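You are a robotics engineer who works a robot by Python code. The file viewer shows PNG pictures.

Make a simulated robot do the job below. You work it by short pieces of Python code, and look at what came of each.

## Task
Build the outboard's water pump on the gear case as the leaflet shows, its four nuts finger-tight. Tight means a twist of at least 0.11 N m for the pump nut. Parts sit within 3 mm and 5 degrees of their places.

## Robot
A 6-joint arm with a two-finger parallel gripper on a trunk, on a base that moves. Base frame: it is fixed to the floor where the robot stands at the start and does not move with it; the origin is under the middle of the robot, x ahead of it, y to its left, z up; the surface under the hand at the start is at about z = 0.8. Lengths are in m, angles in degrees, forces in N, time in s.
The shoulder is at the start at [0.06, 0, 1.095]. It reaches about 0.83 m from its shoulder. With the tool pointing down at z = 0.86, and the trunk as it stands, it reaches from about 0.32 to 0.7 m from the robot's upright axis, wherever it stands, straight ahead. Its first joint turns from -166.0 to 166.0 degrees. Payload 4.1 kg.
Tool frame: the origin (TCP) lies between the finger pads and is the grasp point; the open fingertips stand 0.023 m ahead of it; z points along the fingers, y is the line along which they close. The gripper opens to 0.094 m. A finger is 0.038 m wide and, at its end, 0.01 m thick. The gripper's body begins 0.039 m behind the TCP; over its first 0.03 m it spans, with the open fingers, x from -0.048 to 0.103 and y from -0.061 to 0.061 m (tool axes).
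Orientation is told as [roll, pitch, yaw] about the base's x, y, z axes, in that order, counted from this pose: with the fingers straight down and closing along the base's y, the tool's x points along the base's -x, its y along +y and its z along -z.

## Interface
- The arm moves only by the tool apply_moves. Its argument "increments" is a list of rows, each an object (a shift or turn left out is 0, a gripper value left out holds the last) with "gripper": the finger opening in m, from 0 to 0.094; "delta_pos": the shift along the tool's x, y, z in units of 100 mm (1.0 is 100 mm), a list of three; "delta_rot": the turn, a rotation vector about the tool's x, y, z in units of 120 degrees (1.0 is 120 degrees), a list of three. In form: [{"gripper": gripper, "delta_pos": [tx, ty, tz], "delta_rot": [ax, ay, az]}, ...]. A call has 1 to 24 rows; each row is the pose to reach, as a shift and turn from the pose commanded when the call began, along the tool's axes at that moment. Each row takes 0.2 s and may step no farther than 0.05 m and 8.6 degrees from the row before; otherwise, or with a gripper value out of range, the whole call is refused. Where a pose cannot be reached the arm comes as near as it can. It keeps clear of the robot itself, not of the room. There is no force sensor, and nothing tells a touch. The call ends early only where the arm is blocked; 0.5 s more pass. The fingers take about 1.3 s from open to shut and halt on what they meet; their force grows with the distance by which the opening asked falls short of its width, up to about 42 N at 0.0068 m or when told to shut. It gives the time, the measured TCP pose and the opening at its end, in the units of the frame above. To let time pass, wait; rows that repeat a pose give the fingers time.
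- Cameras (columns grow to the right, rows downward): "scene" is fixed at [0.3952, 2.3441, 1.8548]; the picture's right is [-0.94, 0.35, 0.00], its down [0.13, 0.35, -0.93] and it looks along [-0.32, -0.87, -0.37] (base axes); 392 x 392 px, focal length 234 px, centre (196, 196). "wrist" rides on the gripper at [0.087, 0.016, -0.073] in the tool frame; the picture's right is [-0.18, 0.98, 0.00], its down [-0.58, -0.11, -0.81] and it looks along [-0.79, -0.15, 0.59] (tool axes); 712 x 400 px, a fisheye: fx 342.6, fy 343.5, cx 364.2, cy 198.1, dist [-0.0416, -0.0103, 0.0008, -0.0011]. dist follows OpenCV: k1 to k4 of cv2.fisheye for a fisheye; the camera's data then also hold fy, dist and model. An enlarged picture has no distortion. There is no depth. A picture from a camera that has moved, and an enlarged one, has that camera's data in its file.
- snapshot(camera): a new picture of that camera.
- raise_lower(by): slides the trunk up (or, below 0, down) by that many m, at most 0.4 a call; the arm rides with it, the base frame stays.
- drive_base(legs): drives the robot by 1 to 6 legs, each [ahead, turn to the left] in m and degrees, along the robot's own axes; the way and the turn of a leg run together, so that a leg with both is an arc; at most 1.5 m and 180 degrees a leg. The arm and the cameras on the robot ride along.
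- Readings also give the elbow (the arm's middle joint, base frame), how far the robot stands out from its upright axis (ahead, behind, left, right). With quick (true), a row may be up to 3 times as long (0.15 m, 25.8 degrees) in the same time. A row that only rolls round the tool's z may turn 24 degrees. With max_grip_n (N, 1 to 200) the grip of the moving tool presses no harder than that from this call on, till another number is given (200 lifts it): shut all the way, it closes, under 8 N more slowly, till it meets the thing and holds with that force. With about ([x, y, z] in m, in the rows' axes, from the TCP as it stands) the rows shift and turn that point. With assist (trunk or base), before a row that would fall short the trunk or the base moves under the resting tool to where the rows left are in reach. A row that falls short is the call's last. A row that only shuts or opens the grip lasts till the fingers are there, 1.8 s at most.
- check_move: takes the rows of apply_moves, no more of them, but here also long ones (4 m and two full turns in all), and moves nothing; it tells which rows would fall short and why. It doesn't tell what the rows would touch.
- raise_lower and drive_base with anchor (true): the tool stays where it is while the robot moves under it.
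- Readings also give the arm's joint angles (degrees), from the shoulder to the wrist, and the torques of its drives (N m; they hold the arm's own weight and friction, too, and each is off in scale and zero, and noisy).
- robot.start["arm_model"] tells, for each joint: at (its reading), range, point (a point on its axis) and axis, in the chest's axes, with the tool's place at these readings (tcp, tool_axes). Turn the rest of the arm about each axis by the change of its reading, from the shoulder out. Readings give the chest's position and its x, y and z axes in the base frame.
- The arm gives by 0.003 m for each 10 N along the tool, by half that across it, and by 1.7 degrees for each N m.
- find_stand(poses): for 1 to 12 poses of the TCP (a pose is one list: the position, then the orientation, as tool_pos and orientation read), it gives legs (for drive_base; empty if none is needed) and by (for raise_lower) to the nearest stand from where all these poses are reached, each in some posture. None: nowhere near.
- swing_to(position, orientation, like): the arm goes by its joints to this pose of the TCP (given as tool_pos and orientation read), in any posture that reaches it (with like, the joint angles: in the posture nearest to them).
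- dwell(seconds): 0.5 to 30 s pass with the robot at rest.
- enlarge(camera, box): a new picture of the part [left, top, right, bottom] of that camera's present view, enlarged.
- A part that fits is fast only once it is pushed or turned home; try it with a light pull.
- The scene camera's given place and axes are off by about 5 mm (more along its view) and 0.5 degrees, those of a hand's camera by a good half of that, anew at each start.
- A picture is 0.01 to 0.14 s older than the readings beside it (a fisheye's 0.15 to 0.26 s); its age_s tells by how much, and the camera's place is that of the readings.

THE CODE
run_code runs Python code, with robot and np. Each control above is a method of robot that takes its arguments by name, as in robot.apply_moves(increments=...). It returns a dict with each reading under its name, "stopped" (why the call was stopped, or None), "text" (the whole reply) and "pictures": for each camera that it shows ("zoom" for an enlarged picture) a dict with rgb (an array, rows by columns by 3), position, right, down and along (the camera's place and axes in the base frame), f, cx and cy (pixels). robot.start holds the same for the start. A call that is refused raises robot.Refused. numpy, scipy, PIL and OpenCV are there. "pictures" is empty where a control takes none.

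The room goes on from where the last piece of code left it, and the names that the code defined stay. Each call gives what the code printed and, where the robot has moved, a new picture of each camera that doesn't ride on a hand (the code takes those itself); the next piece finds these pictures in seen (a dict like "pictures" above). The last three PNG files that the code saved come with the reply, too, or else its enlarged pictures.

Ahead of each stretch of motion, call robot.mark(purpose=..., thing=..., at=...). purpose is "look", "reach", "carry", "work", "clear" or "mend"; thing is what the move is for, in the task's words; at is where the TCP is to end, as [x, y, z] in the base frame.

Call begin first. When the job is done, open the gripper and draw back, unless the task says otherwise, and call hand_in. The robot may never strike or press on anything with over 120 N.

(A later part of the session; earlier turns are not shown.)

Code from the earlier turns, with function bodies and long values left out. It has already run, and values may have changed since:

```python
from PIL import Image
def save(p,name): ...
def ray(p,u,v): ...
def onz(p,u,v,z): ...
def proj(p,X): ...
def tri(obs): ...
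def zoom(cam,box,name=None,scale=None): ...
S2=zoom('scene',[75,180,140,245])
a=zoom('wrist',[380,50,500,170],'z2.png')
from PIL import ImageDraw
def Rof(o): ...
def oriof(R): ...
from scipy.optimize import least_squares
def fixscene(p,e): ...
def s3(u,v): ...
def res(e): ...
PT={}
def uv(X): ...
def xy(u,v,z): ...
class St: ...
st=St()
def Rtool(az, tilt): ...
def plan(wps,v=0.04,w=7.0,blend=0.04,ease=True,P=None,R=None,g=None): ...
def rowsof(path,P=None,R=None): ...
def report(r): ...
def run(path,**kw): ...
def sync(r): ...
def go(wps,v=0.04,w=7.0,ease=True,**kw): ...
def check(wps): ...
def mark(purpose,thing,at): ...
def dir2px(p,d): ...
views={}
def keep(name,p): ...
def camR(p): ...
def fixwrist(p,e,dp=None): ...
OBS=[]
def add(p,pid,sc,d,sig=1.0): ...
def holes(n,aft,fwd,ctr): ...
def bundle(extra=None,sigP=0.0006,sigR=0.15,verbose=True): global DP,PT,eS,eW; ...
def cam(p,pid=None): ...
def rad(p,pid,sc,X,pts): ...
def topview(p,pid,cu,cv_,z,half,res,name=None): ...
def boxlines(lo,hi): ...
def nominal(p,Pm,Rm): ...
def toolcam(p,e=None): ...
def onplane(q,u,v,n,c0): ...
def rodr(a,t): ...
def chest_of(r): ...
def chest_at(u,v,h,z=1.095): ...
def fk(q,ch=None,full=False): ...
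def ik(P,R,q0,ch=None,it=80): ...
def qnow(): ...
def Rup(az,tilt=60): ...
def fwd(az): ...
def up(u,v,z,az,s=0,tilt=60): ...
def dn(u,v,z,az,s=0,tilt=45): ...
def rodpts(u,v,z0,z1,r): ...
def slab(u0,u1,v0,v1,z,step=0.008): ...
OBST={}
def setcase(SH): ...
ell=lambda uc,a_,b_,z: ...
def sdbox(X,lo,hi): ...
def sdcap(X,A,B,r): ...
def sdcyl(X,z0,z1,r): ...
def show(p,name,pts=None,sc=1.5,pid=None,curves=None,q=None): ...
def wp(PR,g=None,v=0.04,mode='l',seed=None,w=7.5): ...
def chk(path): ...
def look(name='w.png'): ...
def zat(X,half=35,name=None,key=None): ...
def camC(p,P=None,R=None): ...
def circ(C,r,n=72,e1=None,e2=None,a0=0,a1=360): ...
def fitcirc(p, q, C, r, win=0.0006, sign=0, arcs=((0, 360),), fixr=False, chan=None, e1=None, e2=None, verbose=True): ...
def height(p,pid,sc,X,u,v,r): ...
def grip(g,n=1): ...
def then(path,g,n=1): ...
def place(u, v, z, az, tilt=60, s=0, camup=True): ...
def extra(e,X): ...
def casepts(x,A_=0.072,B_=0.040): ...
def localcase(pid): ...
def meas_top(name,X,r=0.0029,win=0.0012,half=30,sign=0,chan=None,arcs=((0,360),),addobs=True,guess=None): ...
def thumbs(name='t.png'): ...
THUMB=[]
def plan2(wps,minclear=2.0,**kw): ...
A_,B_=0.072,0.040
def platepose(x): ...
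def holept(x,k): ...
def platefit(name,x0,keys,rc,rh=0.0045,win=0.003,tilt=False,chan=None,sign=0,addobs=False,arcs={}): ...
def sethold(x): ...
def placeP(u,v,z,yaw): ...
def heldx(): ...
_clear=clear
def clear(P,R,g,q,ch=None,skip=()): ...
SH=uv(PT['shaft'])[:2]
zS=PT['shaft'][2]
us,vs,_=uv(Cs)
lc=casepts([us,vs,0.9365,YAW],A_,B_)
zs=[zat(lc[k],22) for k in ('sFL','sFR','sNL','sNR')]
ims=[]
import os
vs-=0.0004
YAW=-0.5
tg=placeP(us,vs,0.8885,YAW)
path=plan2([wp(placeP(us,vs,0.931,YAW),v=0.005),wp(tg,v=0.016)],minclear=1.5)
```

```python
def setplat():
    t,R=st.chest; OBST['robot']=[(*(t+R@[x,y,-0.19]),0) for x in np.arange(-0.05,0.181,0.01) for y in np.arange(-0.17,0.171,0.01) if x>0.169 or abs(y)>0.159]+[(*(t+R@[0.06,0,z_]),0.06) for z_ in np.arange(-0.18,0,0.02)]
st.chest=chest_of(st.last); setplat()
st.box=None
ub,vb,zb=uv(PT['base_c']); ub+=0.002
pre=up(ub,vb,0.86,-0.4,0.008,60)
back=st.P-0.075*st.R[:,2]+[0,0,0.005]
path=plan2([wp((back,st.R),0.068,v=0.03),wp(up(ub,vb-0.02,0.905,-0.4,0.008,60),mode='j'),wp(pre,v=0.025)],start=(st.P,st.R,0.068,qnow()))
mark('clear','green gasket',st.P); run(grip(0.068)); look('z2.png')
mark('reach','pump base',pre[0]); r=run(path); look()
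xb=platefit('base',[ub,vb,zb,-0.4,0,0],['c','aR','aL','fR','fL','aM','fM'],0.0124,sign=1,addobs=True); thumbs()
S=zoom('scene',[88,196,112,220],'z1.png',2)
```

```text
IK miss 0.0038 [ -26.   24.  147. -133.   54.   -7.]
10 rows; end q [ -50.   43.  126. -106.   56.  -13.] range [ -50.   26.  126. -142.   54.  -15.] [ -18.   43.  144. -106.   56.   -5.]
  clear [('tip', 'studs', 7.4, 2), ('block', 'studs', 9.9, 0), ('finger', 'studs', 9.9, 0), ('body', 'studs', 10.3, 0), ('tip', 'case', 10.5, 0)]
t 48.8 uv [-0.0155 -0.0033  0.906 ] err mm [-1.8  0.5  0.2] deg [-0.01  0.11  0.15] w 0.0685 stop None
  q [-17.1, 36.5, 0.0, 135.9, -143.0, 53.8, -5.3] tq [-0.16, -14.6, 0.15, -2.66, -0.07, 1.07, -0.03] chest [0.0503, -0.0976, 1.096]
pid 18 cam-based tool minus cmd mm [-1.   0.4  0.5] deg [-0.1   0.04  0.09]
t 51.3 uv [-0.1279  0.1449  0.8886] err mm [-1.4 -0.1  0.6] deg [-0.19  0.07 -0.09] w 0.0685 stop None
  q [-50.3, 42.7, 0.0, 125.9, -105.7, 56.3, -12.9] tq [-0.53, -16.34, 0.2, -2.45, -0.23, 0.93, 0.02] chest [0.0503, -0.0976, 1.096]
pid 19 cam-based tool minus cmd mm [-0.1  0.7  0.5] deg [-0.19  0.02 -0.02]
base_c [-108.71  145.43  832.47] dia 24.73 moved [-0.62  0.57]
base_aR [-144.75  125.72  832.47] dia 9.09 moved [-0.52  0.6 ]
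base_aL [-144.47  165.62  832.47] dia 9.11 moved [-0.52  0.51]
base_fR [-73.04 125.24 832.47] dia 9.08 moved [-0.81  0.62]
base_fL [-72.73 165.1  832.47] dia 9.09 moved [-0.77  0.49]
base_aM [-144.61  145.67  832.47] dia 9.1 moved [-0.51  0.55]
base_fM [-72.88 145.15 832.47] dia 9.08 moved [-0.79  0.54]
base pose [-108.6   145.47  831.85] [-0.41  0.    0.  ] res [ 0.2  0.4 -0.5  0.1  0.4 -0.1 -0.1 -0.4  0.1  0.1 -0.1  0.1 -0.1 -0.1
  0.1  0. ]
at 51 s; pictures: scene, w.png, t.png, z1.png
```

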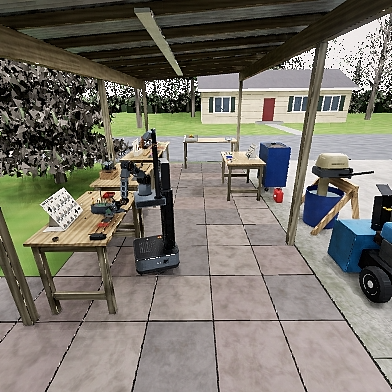

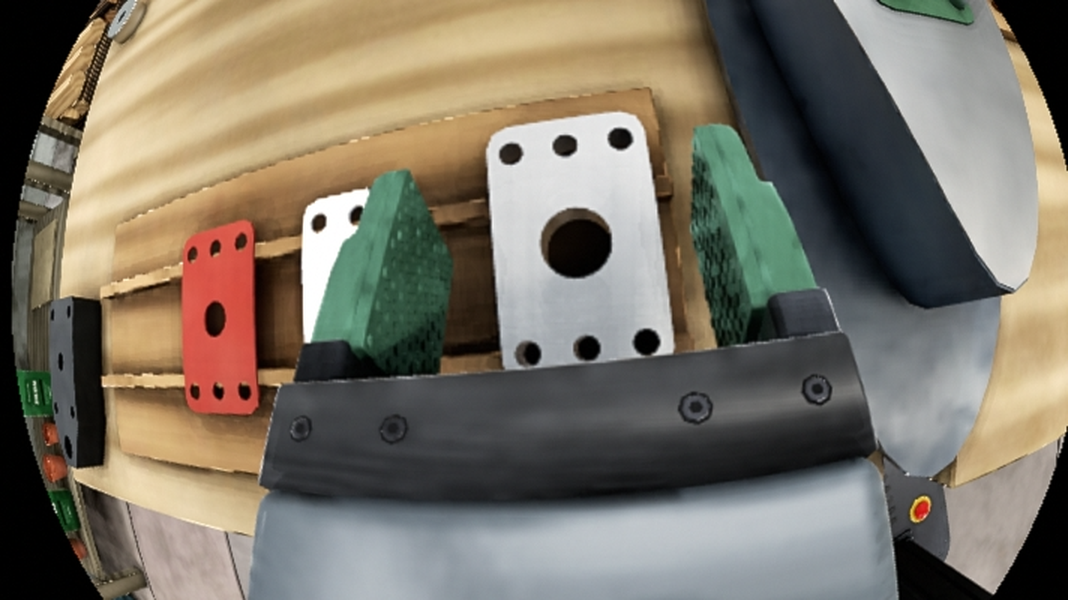

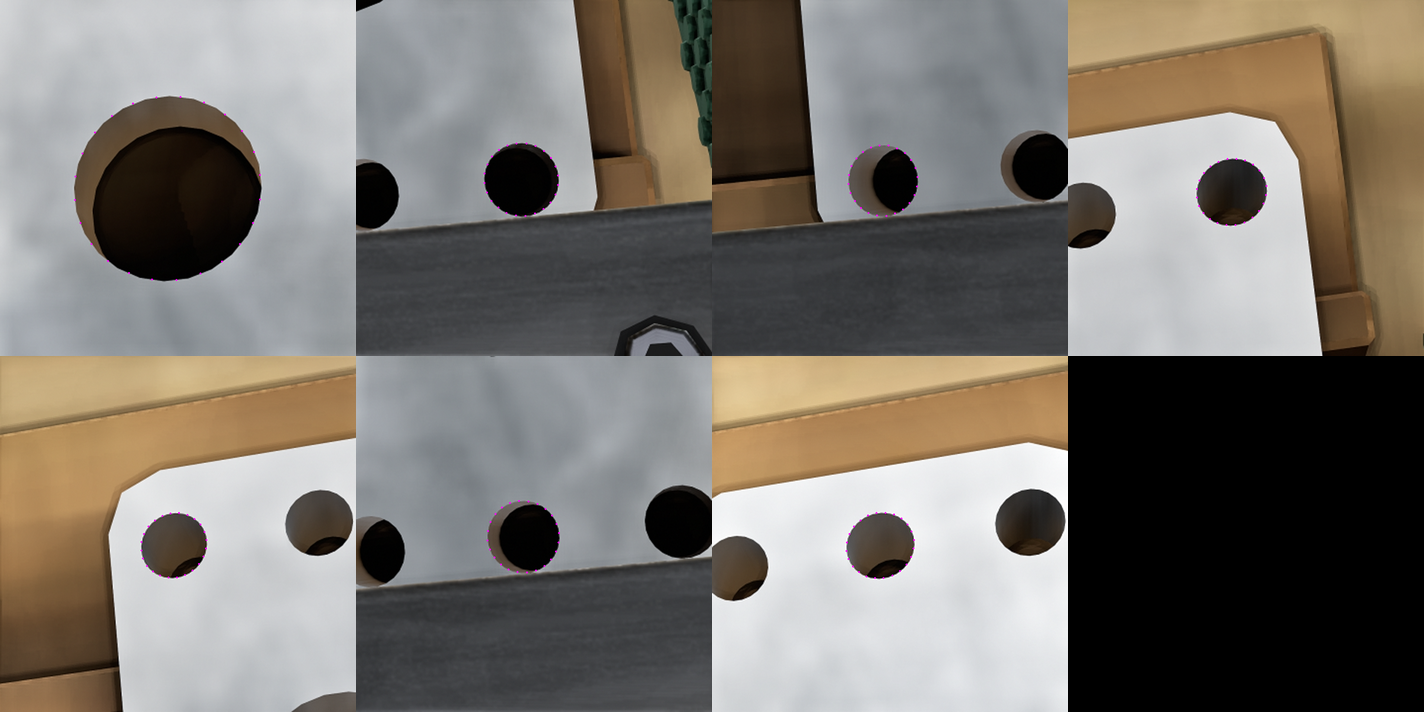

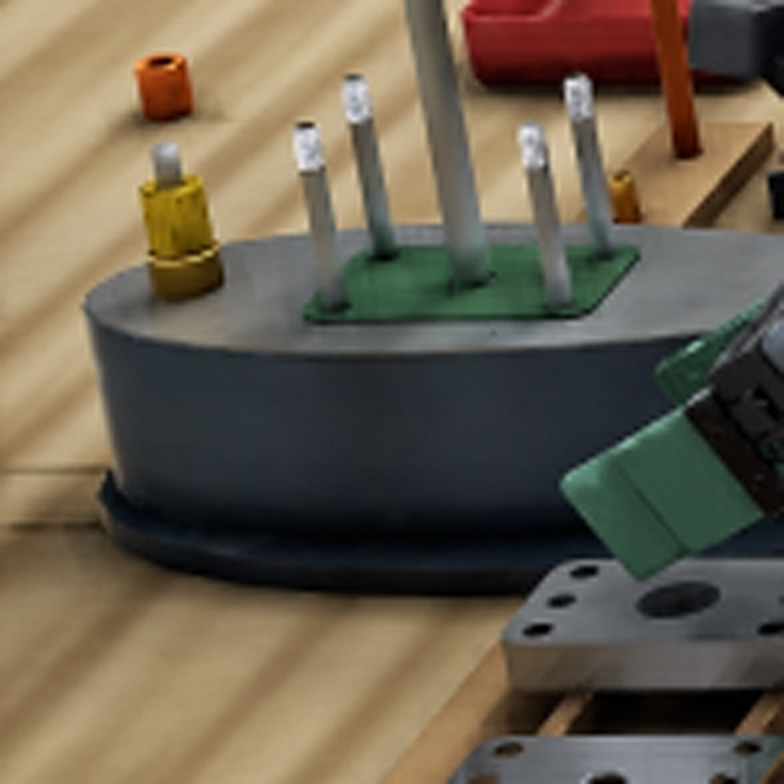

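```python
OBST['case']=OBST['case']+slab(SH[0]-0.047,SH[0]+0.047,SH[1]-0.029,SH[1]+0.029,0.874)
gp=up(xb[0],xb[1],0.8195,xb[3],0.008,60)
path=plan2([wp(gp,0.068,v=0.018)],skip=('base',))
mark('reach','pump base',gp[0]); r=run(then(path,0.051)); look()
xb2=platefit('base',xb,['c','fR','fL','fM'],0.0124,sign=1,win=0.002); thumbs()
```

```text
5 rows; end q [ -50.   51.  122. -108.   58.   -8.] range [ -50.   44.  122. -108.   56.  -12.] [ -50.   51.  125. -106.   58.   -8.]
  clear [('tip', 'rails', 15.9, 4), ('finger', 'rails', 16.5, 4), ('tip', 'bench', 19.5, 4), ('bump', 'bench', 25.4, 4), ('tip', 'plate', 25.9, 2)]
t 53.9 uv [-0.1289  0.1462  0.8494] err mm [-1.9  0.6  1.9] deg [-0.19  0.07 -0.08] w 0.0577 stop None
  q [-50.5, 50.2, 0.0, 122.6, -108.2, 57.6, -8.1] tq [-0.48, -16.49, 0.49, -2.07, -0.24, 0.7, -0.07] chest [0.0502, -0.0976, 1.096]
pid 20 cam-based tool minus cmd mm [-0.   0.2  1.3] deg [-0.26  0.06  0.03]
base_c [-108.73  145.52  831.85] dia 24.7 moved [-0.13  0.05]
base_fR [-73.19 125.23 831.85] dia 9.07 moved [-0.45  0.02]
base_fL [-72.72 165.03 831.85] dia 9.08 moved [-0.26 -0.18]
base_fM [-72.96 145.13 831.85] dia 9.08 moved [-0.35 -0.08]
base pose [-108.52  145.6   831.1 ] [-0.64  0.    0.  ] res [-0.2  0.3 -0.2 -0.3  0.3  0.   0.  -0.   0.   0. ]
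at 54 s; pictures: scene, w.png, t.png
```

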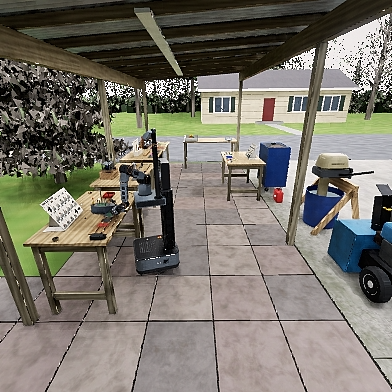

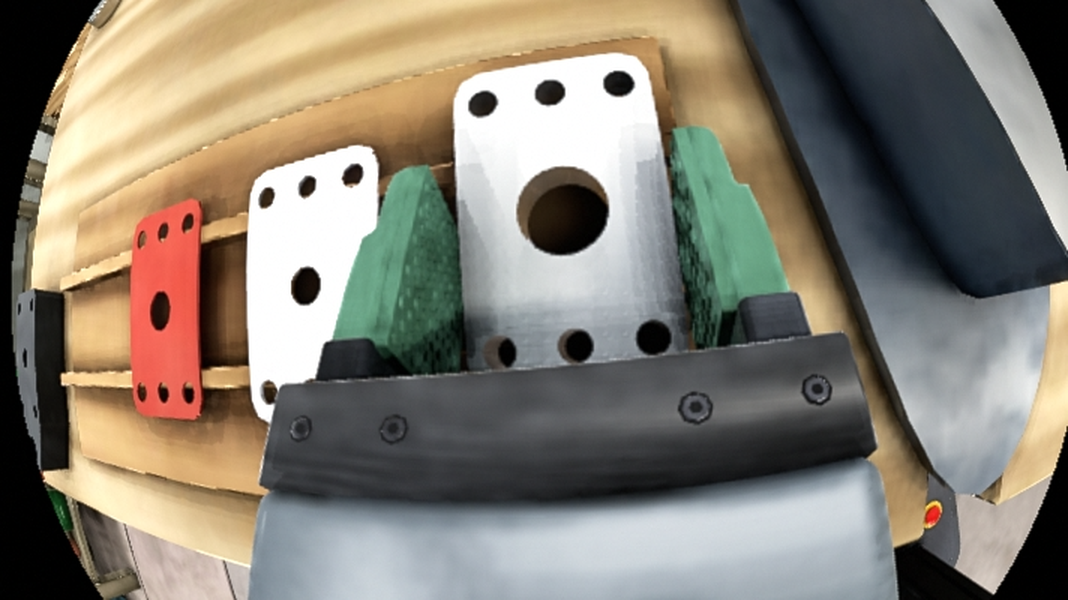

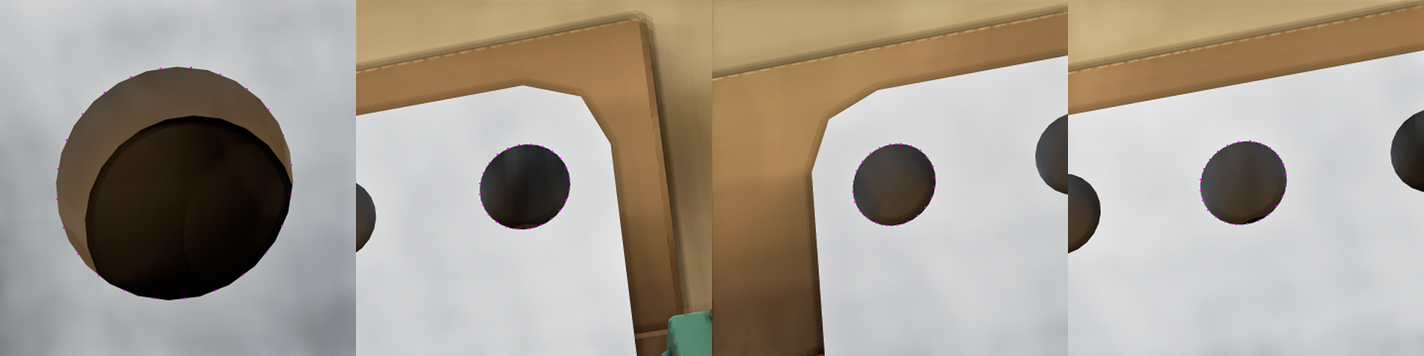

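```python
xb2=platefit('base',xb2,['c','fR','fL','fM','aM','aR'],0.0124,sign=1,win=0.0005); THUMB.clear(); sethold(xb2)
TB=0.0175; st.box=((-.047,-.029,-TB),(.047,.029,0)); st.boxskip=('shaft','studs'); del OBST['base']
def shaftgap(path,T,rhole,half=(0.047,0.029)):
    # least gap between the held part and the shaft along a path
    out=[]
    pp=[(st.P,st.R)]+[(p,r_) for p,r_,_ in path]
    for (p0,r0),(p1,r1) in zip(pp[:-1],pp[1:]):
        for t in np.linspace(0,1,6)[1:]:
            c0=uv((p0+r0@st.hold)*(1-t)+(p1+r1@st.hold)*t); d=c0[:2]-[us,vs]; above=c0[2]-T-zS
            out.append(max(above,rhole-0.0058-np.hypot(*d),max(abs(d[0])-half[0],abs(d[1])-half[1])-0.0058))
    return round(min(out)*1000,1)
tg=placeP(us,vs,0.9365+TB+0.004,YAW)
path=plan2([wp(placeP(xb2[0],xb2[1],0.89,xb2[3]),v=0.03),wp(placeP(-0.035,0.085,1.09,YAW),mode='j',v=0.04),wp(placeP(us,vs,1.112,YAW),v=0.03),wp(placeP(us,vs,1.085,YAW),v=0.02),wp(placeP(us,vs,0.975,YAW),v=0.03),wp(tg,v=0.012)])
gap=shaftgap(path,TB,0.0123); print('gap',gap); assert gap>4
mark('carry','pump base',tg[0]); r=run(path); look()
def studview(lc,keys=('sFR','sNL','sNR'),extra_=(),half=22):
    ims=[]
    for k in keys:
        z=zat(lc[k],half,key='sv_'+k); q=camC(z); im=Image.fromarray(z['rgb']).resize((534,534),Image.LANCZOS); d=ImageDraw.Draw(im)
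        for col,cv_ in [('magenta',circ(lc[k],0.00293,24))]+[('cyan',e) for e in extra_]:
            for u,v in proj(q,cv_)*0.75: d.ellipse([u-1,v-1,u+1,v+1],fill=col)
        ims.append(np.array(im))
    Image.fromarray(np.hstack(ims)).save('z1.png')
lc=casepts([us,vs,0.9365,YAW],A_,B_); xh=platefit('base',heldx(),['fR','fM','aM','aR'],0.0124,sign=0,win=0.001); print(heldx()); thumbs()
studview(lc)
```

```text
base_c [-108.54  145.57  831.1 ] dia 24.86 moved [-0.01 -0.03]
base_fR [-72.77 125.19 831.1 ] dia 9.13 moved [-0.02 -0.01]
base_fL [-72.3  165.21 831.1 ] dia 9.13 moved [0.01 0.02]
base_fM [-72.53 145.2  831.1 ] dia 9.13 moved [-0.01 -0.  ]
base_aM [-144.55  145.96  831.1 ] dia 9.15 moved [-0.03 -0.04]
base_aR [-144.76  125.93  831.1 ] dia 9.14 moved [-0.01 -0.07]
base pose [-108.55  145.57  831.14] [-0.61  0.    0.  ] res [-0.1  0.1 -0.  -0.5  0.3  0.3  0.  -0.   0.2 -0.  -0.3  0.1  0.   0.1]
20 rows; end q [ -17.   22.  139. -137.   45.  -15.] range [ -50.   -2.  123. -137.   31.  -58.] [-17.  49. 139. -93.  57.  -9.]
  clear [('part', 'rails', 7.0, 0), ('tip', 'shaft', 19.4, 14), ('finger', 'shaft', 20.3, 15), ('tip', 'rails', 22.7, 0), ('finger', 'rails', 24.2, 0)]
gap 6.0
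t 58.2 uv [-0.0164 -0.0032  0.974 ] err mm [-0.5  0.6 -0.3] deg [-0.14  0.05 -0.1 ] w 0.0577 stop None
  q [-17.3, 22.1, 0.0, 139.2, -136.6, 45.4, -14.8] tq [-0.43, -13.7, 0.24, -4.16, -0.18, 1.36, 0.01] chest [0.0504, -0.0977, 1.096]
pid 21 cam-based tool minus cmd mm [-0.3  0.4  0.3] deg [-0.17  0.01 -0.01]
base_fR [ 38.44 -24.18 958.  ] dia 9.12 moved [ 0.03 -0.03]
base_fM [ 38.64  -4.18 958.  ] dia 9.13 moved [ 0.05 -0.03]
base_aM [-33.36  -3.52 958.  ] dia 9.16 moved [0.04 0.01]
base_aR [-33.53 -23.54 958.  ] dia 9.15 moved [ 0.05 -0.01]
base pose [  2.64  -3.86 958.  ] [-0.52  0.    0.  ] res [-0.  -0.2 -0.   0.1  0.3 -0.1 -0.2  0.2  0.   0. ]
[ 0.0026 -0.0038  0.958  -0.5     0.      0.    ]
at 58 s; pictures: scene, w.png, t.png, z1.png
```

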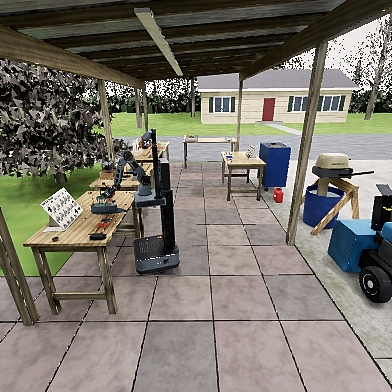

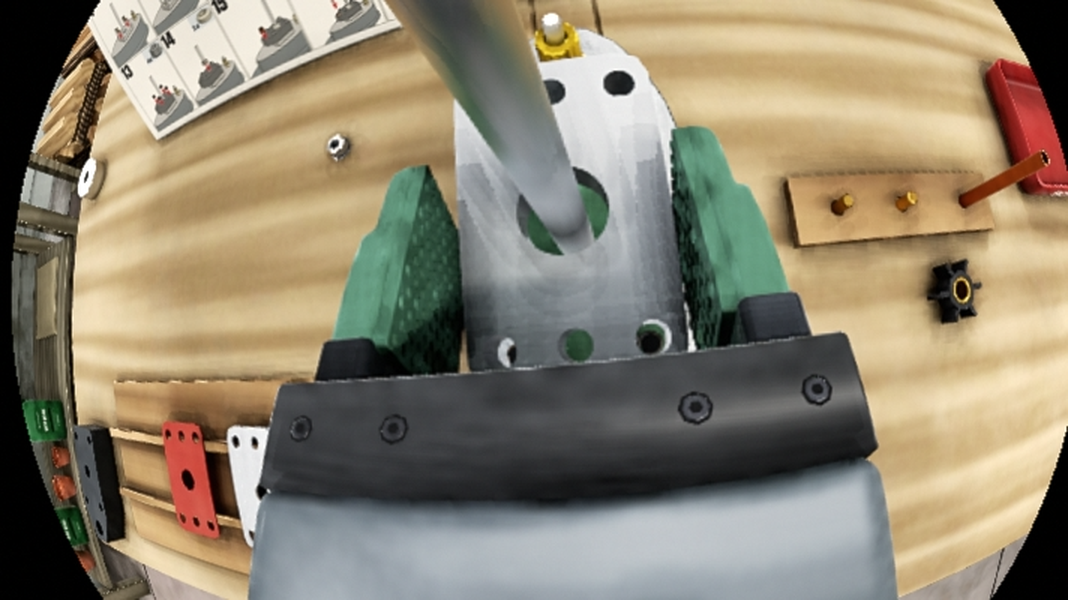

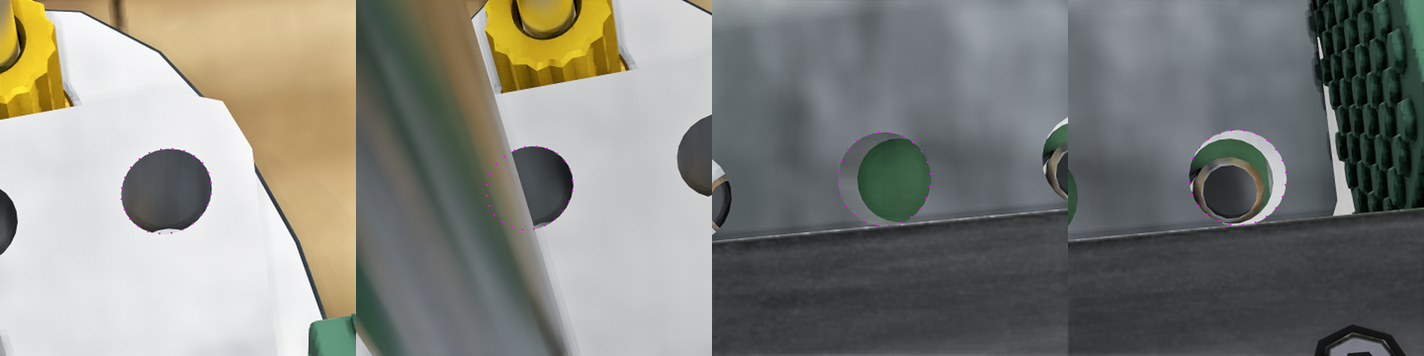

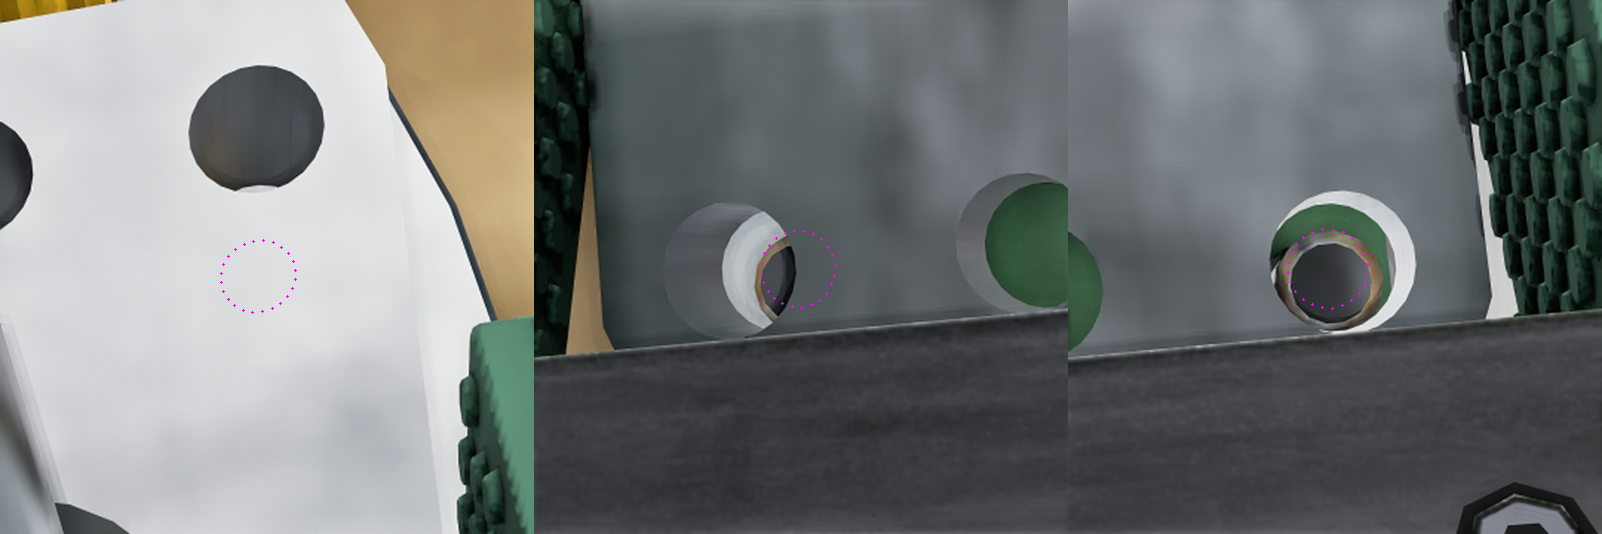

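```python
meas_top('sNR',lc['sNR'],win=0.0015); meas_top('rod',lc['rod'],win=0.002); thumbs()
def localcase2(pid,z0,sz=0.0008,A=A_,B=B_):
    ob=[o for o in OBS if o[1]==pid and o[2] in('sNR','sNL','sFR','sFL','rod','shaft')]
    f=lambda x:np.concatenate([(proj(camC(o[0]),casepts(x,A,B)[o[2]])-[o[3],o[4]])/1.0 for o in ob]+[[(x[3]-YAW)/0.2,(x[2]-z0)/sz]])
    s=least_squares(f,[us,vs,z0,YAW],x_scale=[1e-3,1e-3,1e-3,1]); print('local case',(s.x[:3]*1000).round(2),s.x[3].round(2),'res',s.fun.round(1)); return s.x
xc=localcase2(st.pid,0.9368)
```

```text
sNR [-34.68 -23.63 936.5 ] dia 5.9 moved [-1.1 -0.1]
rod [ 93.98  -4.67 922.06] dia 6.0 moved [-0.37 -0.03]
local case [  1.5   -3.91 937.43] -0.52 res [-0.  -0.1  0.   0.1 -0.1  0.8]
at 58 s; pictures: t.png
```

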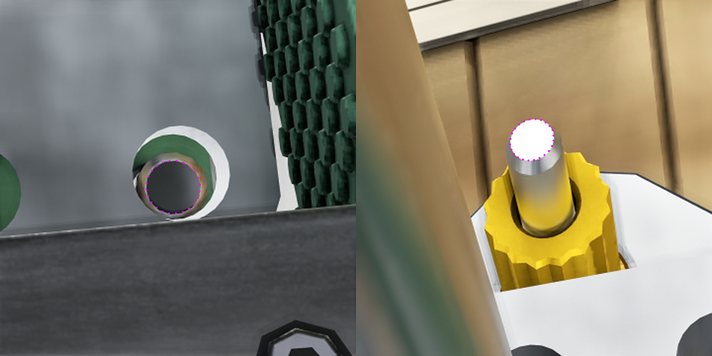

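```python
sethold(xh); u2,v2=xc[:2]
f1=placeP(u2,v2,0.9575,xc[3]); tg=placeP(u2,v2,0.8926,xc[3])
st.boxskip=('shaft','studs','case')
path=[(f1[0],f1[1],st.g)]+plan2([wp(placeP(u2,v2,0.950,xc[3]),v=0.005),wp(tg,v=0.016)],start=(f1[0],f1[1],st.g,qnow()),minclear=1.5)
mark('carry','pump base',tg[0]); r=run(path); look()
S=zoom('scene',[88,196,112,220],'z2.png',2)
```

```text
7 rows; end q [ -17.   36.  136. -143.   54.   -5.] range [ -17.   23.  136. -143.   46.  -14.] [ -17.   36.  139. -137.   54.   -5.]
  clear [('finger', 'studs', 1.5, 3), ('block', 'studs', 1.5, 5), ('body', 'studs', 6.3, 6), ('tip', 'studs', 6.5, 5), ('bump', 'case', 15.0, 6)]
t 60.3 uv [-0.0181 -0.0034  0.91  ] err mm [-1.1  0.5  1.1] deg [-0.09  0.04 -0.02] w 0.0577 stop None
  q [-17.5, 35.6, 0.0, 136.6, -142.5, 53.8, -5.5] tq [0.15, -15.17, 0.37, -2.67, -0.13, 1.35, 0.03] chest [0.0504, -0.0977, 1.096]
pid 22 cam-based tool minus cmd mm [-0.1  1.1  1.5] deg [-0.06  0.06 -0.02]
at 60 s; pictures: scene, w.png, z2.png
```

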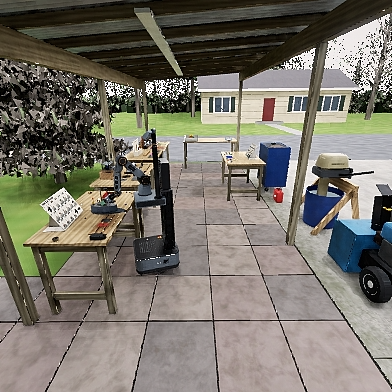

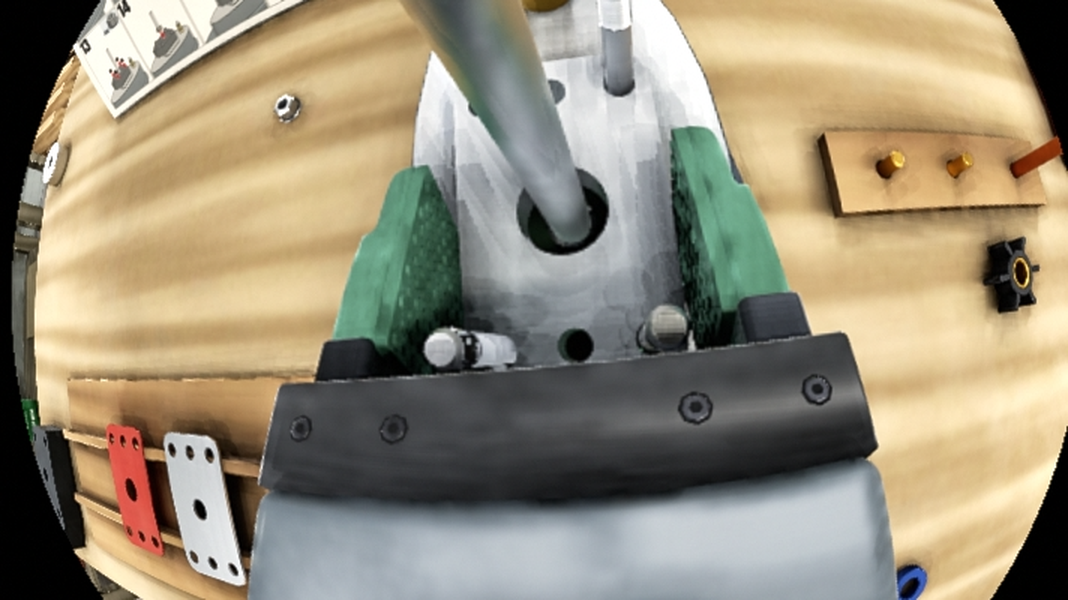

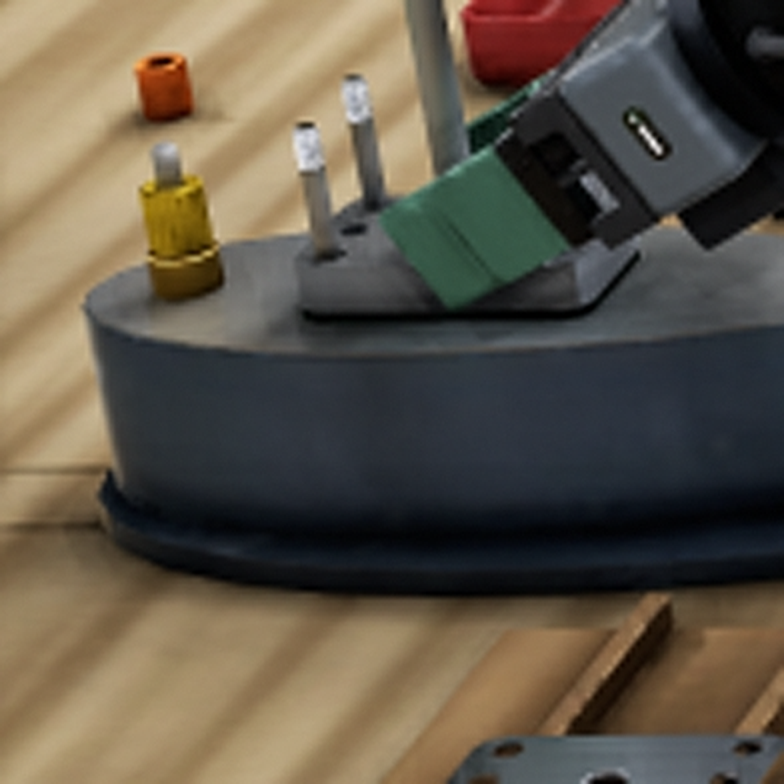

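```python
mark('clear','pump base',st.P); run(grip(0.068)); look(None)
lc=casepts([u2,v2,0.9368,YAW],A_,B_)
for k in ('sNR','sNL'): meas_top(k,lc[k],win=0.002)
xc=localcase2(st.pid,0.9368,sz=0.003)
xbs=platefit('basein',[u2,v2,0.8915,YAW,0,0],['c','aM','fM'],0.0124,sign=0,win=0.0015,arcs={'c':((90,330),),'fM':((180,360),)}); thumbs()
st.box=None
OBST['case']=ell(-0.011,0.137,0.054,0.873)+ell(-0.011,0.137,0.054,0.84)+ell(-0.047,0.178,0.072,0.812)
OBST['stack']=slab(SH[0]-0.047,SH[0]+0.047,SH[1]-0.029,SH[1]+0.029,0.892,0.005)
ns=bundle(extra,verbose=False)
for n in ('blue1','blue2','nutA','nutB','nutC','nutD','dow1','dow2','tube','imp','shaft'): print(n,(uv(PT[n])*1000).round(1))
for k in 'ABCD':
    p=uv(PT['nut'+k]); OBST['nut'+k]=[(*xy(p[0],p[1],0.802),0.0095)]
u1,v1,z1=uv(PT['blue1']); pre=up(u1,v1,0.828,-80,-0.001,60)
back=st.P-0.062*st.R[:,2]+[0,0,0.012]
path=plan2([wp((back,st.R),0.068,v=0.03),wp(up(-0.075,-0.07,0.93,-28,0,60),0.04),wp(up(u1+0.02,v1,0.87,-72,0,60),0.04,mode='j'),wp(pre,v=0.025)],start=(st.P,st.R,0.068,qnow())); chk(path)
```

```text
t 61.1 uv [-0.0181 -0.0033  0.9101] err mm [-1.   0.6  1.2] deg [-0.09  0.04 -0.02] w 0.068 stop None
  q [-17.5, 35.7, 0.0, 136.6, -142.5, 53.7, -5.5] tq [-0.22, -14.6, 0.15, -2.3, -0.08, 1.12, 0.03] chest [0.0503, -0.0976, 1.0961]
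pid 23 cam-based tool minus cmd mm [0.  1.3 1.5] deg [-0.07  0.05 -0.02]
sNR [-34.02 -24.17 936.8 ] dia 5.94 moved [ 0.65 -0.57]
sNL [-33.66  16.06 936.8 ] dia 5.93 moved [ 0.66 -0.34]
local case [  2.14  -4.45 937.28] -0.51 res [-0.  -0.   0.   0.  -0.   0.2]
basein_c [  0.96  -4.1  891.5 ] dia 24.6 moved [-0.54 -0.19]
basein_aM [-34.66  -3.77 891.5 ] dia 9.04 moved [-0.16 -0.17]
basein_fM [ 36.58  -4.42 891.5 ] dia 9.03 moved [-0.91 -0.19]
basein pose [  1.36  -3.96 890.1 ] [-0.52 -0.    0.  ] res [-0.1 -0.1  0.1  0.   0.1  0.  -0.   0. ]
rms 0.65 eW deg [0.07 0.05 0.11] mm [-3.51  0.16 -1.74] sd [0.08 0.07 0.07] [0.22 0.28 0.35]
blue1 [-187.5 -161.2  806.1]
blue2 [ -92.1 -551.9  807.2]
nutA [120.6 162.5 807.5]
nutB [-138.2 -535.2  809.3]
nutC [-173.8 -490.2  808.6]
nutD [-209.1 -390.   808.8]
dow1 [  29.4 -203.8  826.7]
dow2 [  29.8 -154.   826.9]
tube [  28.7 -263.9  909.4]
imp [ -29.8 -240.1  817.1]
shaft [   1.4   -3.5 1063.3]
16 rows; end q [-23.  47. 138. -62.  58.   5.] range [ -26.   23.  138. -142.   54.  -12.] [-18.  47. 146. -62.  60.   5.]
  clear [('tip', 'stack', 4.9, 0), ('finger', 'stack', 7.1, 0), ('tip', 'studs', 7.5, 2), ('finger', 'studs', 10.0, 1), ('block', 'studs', 11.0, 0)]
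every row is in reach
at 61 s; pictures: scene, t.png
```

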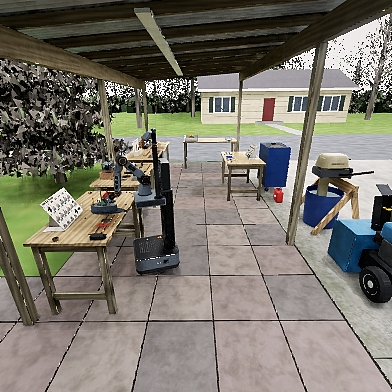

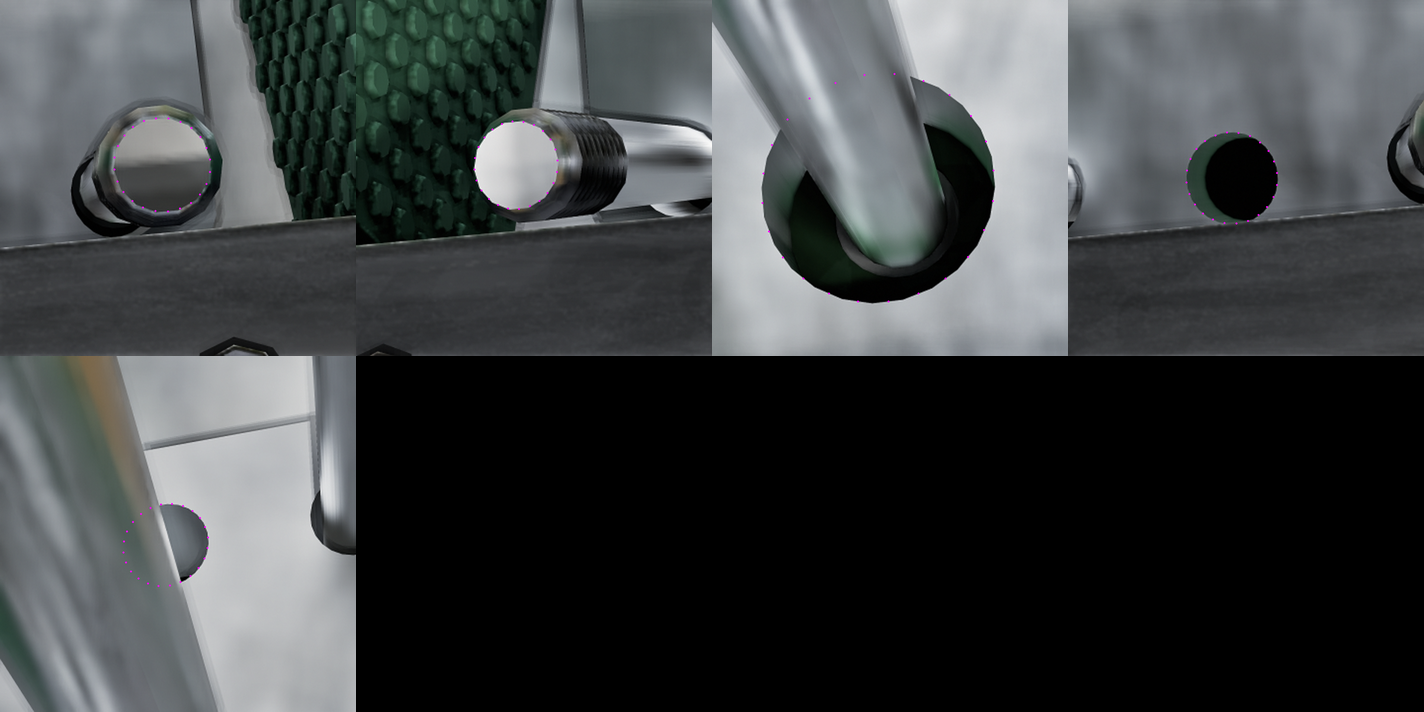

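```python
BASEOFF=xbs[:2]-xc[:2]
mark('reach','blue seal',pre[0]); r=run(path); look()
z=zat(PT['blue1'],45,key='b1_pre'); show(z,'z1.png',['blue1'],q=camC(z))
```

```text
t 64.8 uv [-0.1902 -0.1516  0.8561] err mm [-1.1  0.3  0.1] deg [ 0.15 -0.28 -0.21] w 0.0396 stop None
  q [-23.4, 46.4, 0.0, 138.6, -62.5, 57.4, 5.5] tq [0.3, -12.94, 0.15, 0.12, 0.01, 0.98, -0.06] chest [0.0503, -0.0977, 1.096]
pid 24 cam-based tool minus cmd mm [-0.1  1.5  0.6] deg [ 0.1  -0.19 -0.27]
{'blue1': (521, 579)}
at 65 s; pictures: scene, w.png, z1.png
```

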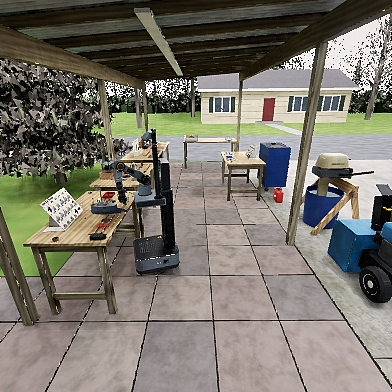

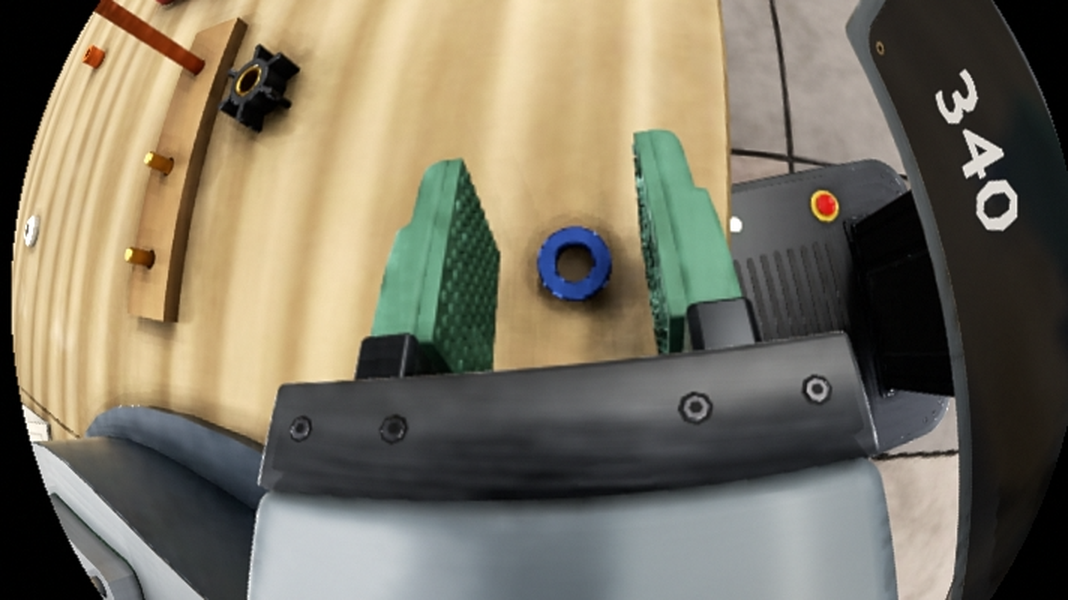

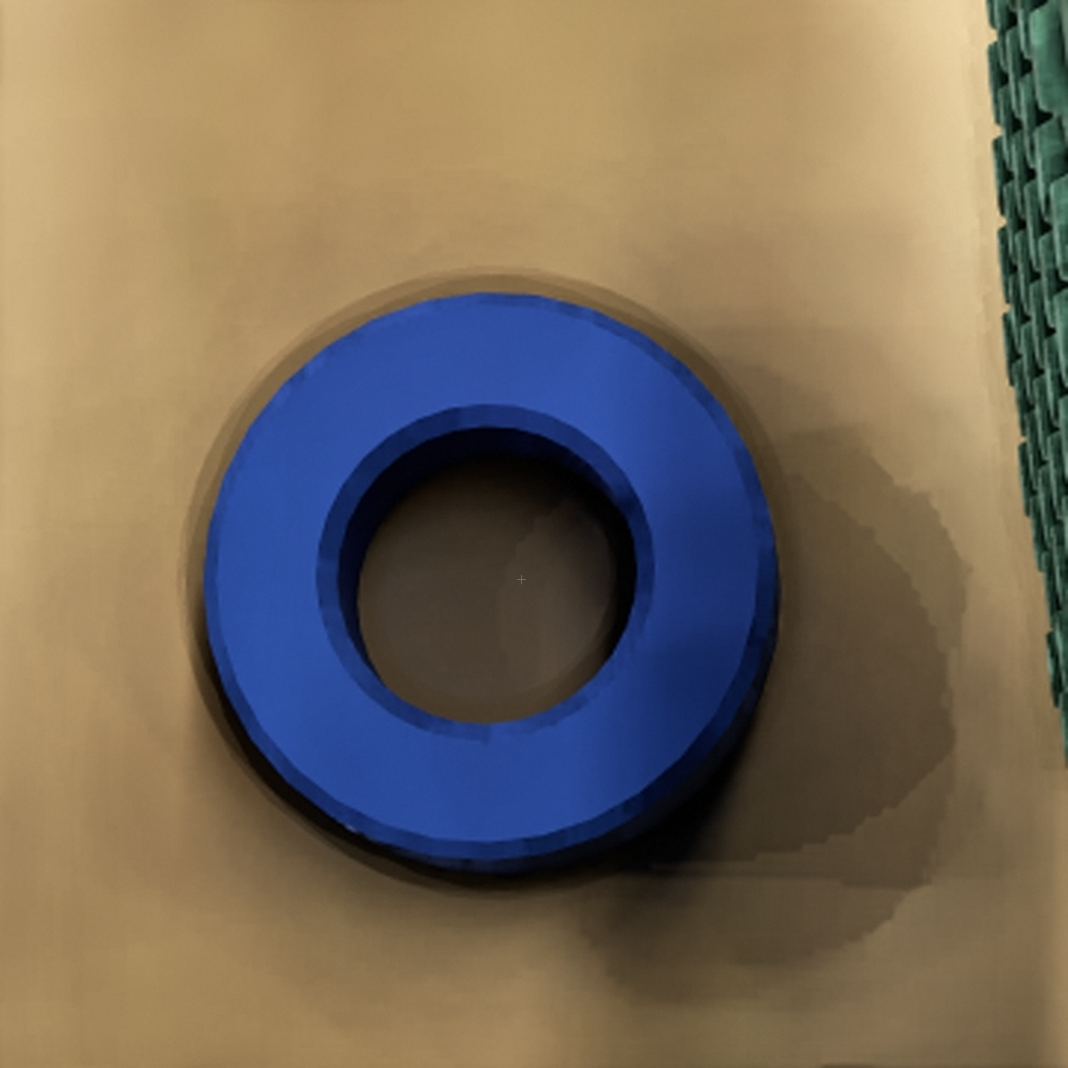

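```python
z=views['b1_pre']; q=camC(z); BL=(-1,0,1)
Ci,ri=fitcirc(z,q,onz(q,488/1.5,575/1.5,0.8052),0.0063,sign=1,chan=BL,win=0.0004); Co,ro=fitcirc(z,q,Ci,0.012,sign=-1,chan=BL,win=0.0005)
add(z,z['pid'],1,{'blue1':proj(q,Ci)},1.0)
zd=zat((PT['dow1']+PT['dow2'])/2,65,key='b1_dow'); show(zd,'z1.png',['dow1','dow2','imp'])
S=zoom('scene',[108,192,132,216],'z2.png',2)
```

```text
circle [-185.86 -161.43  805.2 ] dia 12.73 n 120 mad mm 0.011
circle [-185.85 -161.44  805.2 ] dia 24.32 n 115 mad mm 0.014
{'dow1': (523, 873), 'dow2': (499, 1001), 'imp': (692, 793)}
at 65 s; pictures: z1.png, z2.png
```

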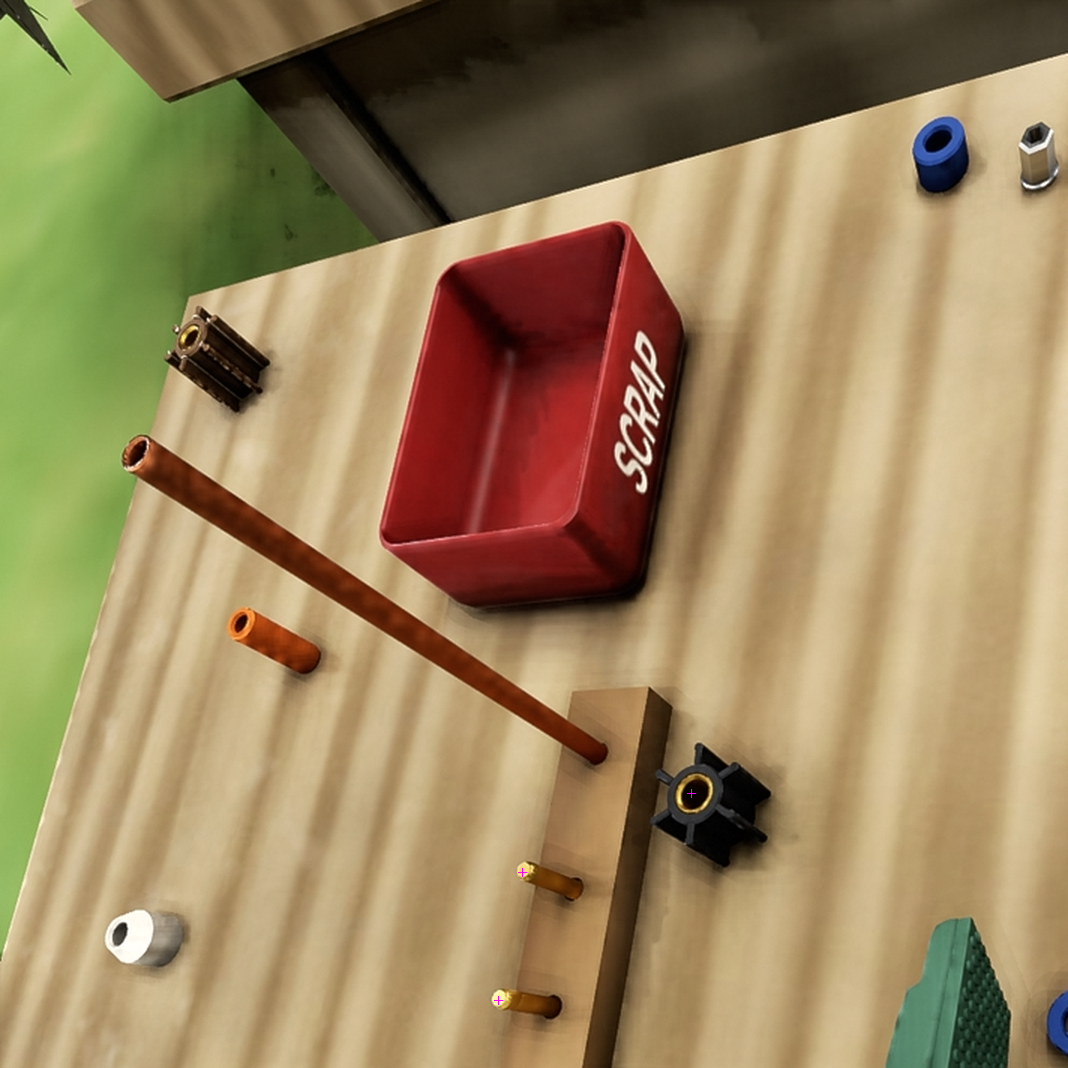

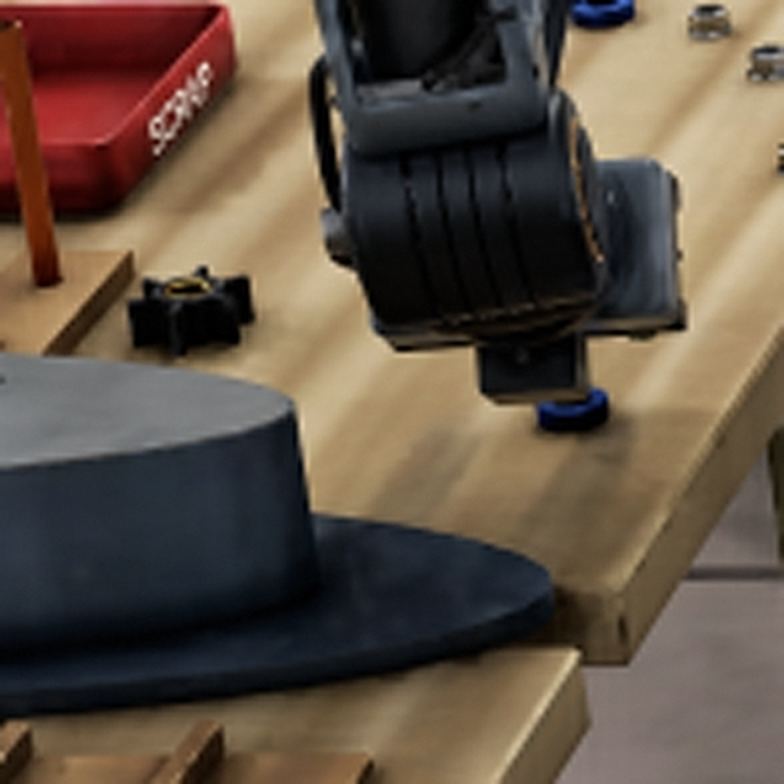

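```python
zd=views['b1_dow']; add(zd,zd['pid'],1.5,{'dow1':(524,871),'dow2':(499,998),'imp':(694,793),'tube':(135,454),'orange':(240,624),'white':(120,934),'blue2':(938,139),'nutB':(1037,137),'holdB':(672,710),'holdT':(649,687)})
add(a,0,1,{'holdB':(53,291),'holdT':(56,313)},1.5); add(views['g_right'],15,1.5,{'holdT':(556,570)})
ns=bundle(extra,verbose=False)
for n in ('blue1','blue2','holdB','holdT','dow1','dow2','tube','imp','orange','white','nutB'): print(n,(uv(PT[n])*1000).round(1))
print(DP[24][3:]*1000)
print('feet',height(zd,24,1.5,PT['blue2'],942,192,0.012),height(zd,24,1.5,PT['orange'],317,662,0.009),height(zd,24,1.5,PT['white'],185,941,0.0142),height(zd,24,1.5,PT['nutB'],1040,191,0.0085))
```

```text
rms 0.66 eW deg [0.05 0.02 0.07] mm [-3.41  0.04 -1.76] sd [0.07 0.06 0.07] [0.21 0.26 0.34]
blue1 [-186.4 -160.5  805.5]
blue2 [ -91.8 -552.1  806.2]
holdB [  10.2 -293.   797.8]
holdT [   8.9 -293.   810. ]
dow1 [  29.7 -203.6  826.5]
dow2 [  30.  -153.9  826.8]
tube [  29.1 -263.7  908.7]
imp [ -29.5 -240.   816.6]
orange [ 245.2 -333.8  819. ]
white [ 304.6 -177.3  809.6]
nutB [-138.3 -536.9  807.3]
[-0.6689 -0.0497  0.5006]
feet 799.0 799.3 797.7 798.6
at 65 s; pictures: none, as the robot has not moved
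```

```python
_clear0=_clear
def _clear(P,R,g,q,ch=None,skip=()): return sorted([(round(d+2.2,1) if b_=='bench' else d,a_,b_) for d,a_,b_ in _clear0(P,R,g,q,ch,skip)])
z=views['b1_pre']; q=camC(z); Ci,ri=fitcirc(z,q,onz(q,488/1.5,575/1.5,0.8045),0.0063,sign=1,chan=BL,win=0.0004)
u1,v1,_=uv(Ci); gp=up(u1,v1,0.7992,-80,-0.0018,60)
path=plan2([wp(gp,0.036,v=0.014)],skip=('blue1',))
mark('reach','blue seal',gp[0]); r=run(then(path,0.0195)); look()
z=zat(Ci,42,key='b1_grip'); q=camC(z); C1,r1=fitcirc(z,q,Ci,ri,win=0.0012,sign=1,chan=BL); show(z,'z1.png',q=q,curves=[circ(C1,r1,36)])
st.hold=st.R.T@(C1-st.P); print(st.hold*1000)
```

```text
circle [-185.78 -161.61  804.5 ] dia 12.78 n 120 mad mm 0.011
4 rows; end q [-23.  53. 135. -65.  56.   9.] range [-23.  48. 135. -65.  56.   6.] [-23.  53. 138. -63.  57.   9.]
  clear [('tip', 'bench', 1.4, 3), ('bump', 'bench', 7.3, 3), ('bump', 'case', 16.8, 3), ('body', 'bench', 21.8, 3), ('wrist', 'case', 22.5, 3)]
t 66.9 uv [-0.1871 -0.1538  0.8274] err mm [ 0.2 -0.7  0.2] deg [ 0.24  0.21 -0.27] w 0.023 stop None
  q [-22.8, 52.6, 0.0, 135.4, -64.7, 56.0, 8.1] tq [-0.07, -14.14, -0.01, 0.59, 0.14, 0.96, 0.09] chest [0.0502, -0.0977, 1.096]
pid 25 cam-based tool minus cmd mm [-0.2 -0.3  0.9] deg [ 0.25  0.17 -0.17]
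circle [-185.45 -162.31  804.5 ] dia 12.82 n 117 mad mm 0.015
[-14.9383  -0.2054  19.4351]
at 67 s; pictures: scene, w.png, z1.png
```

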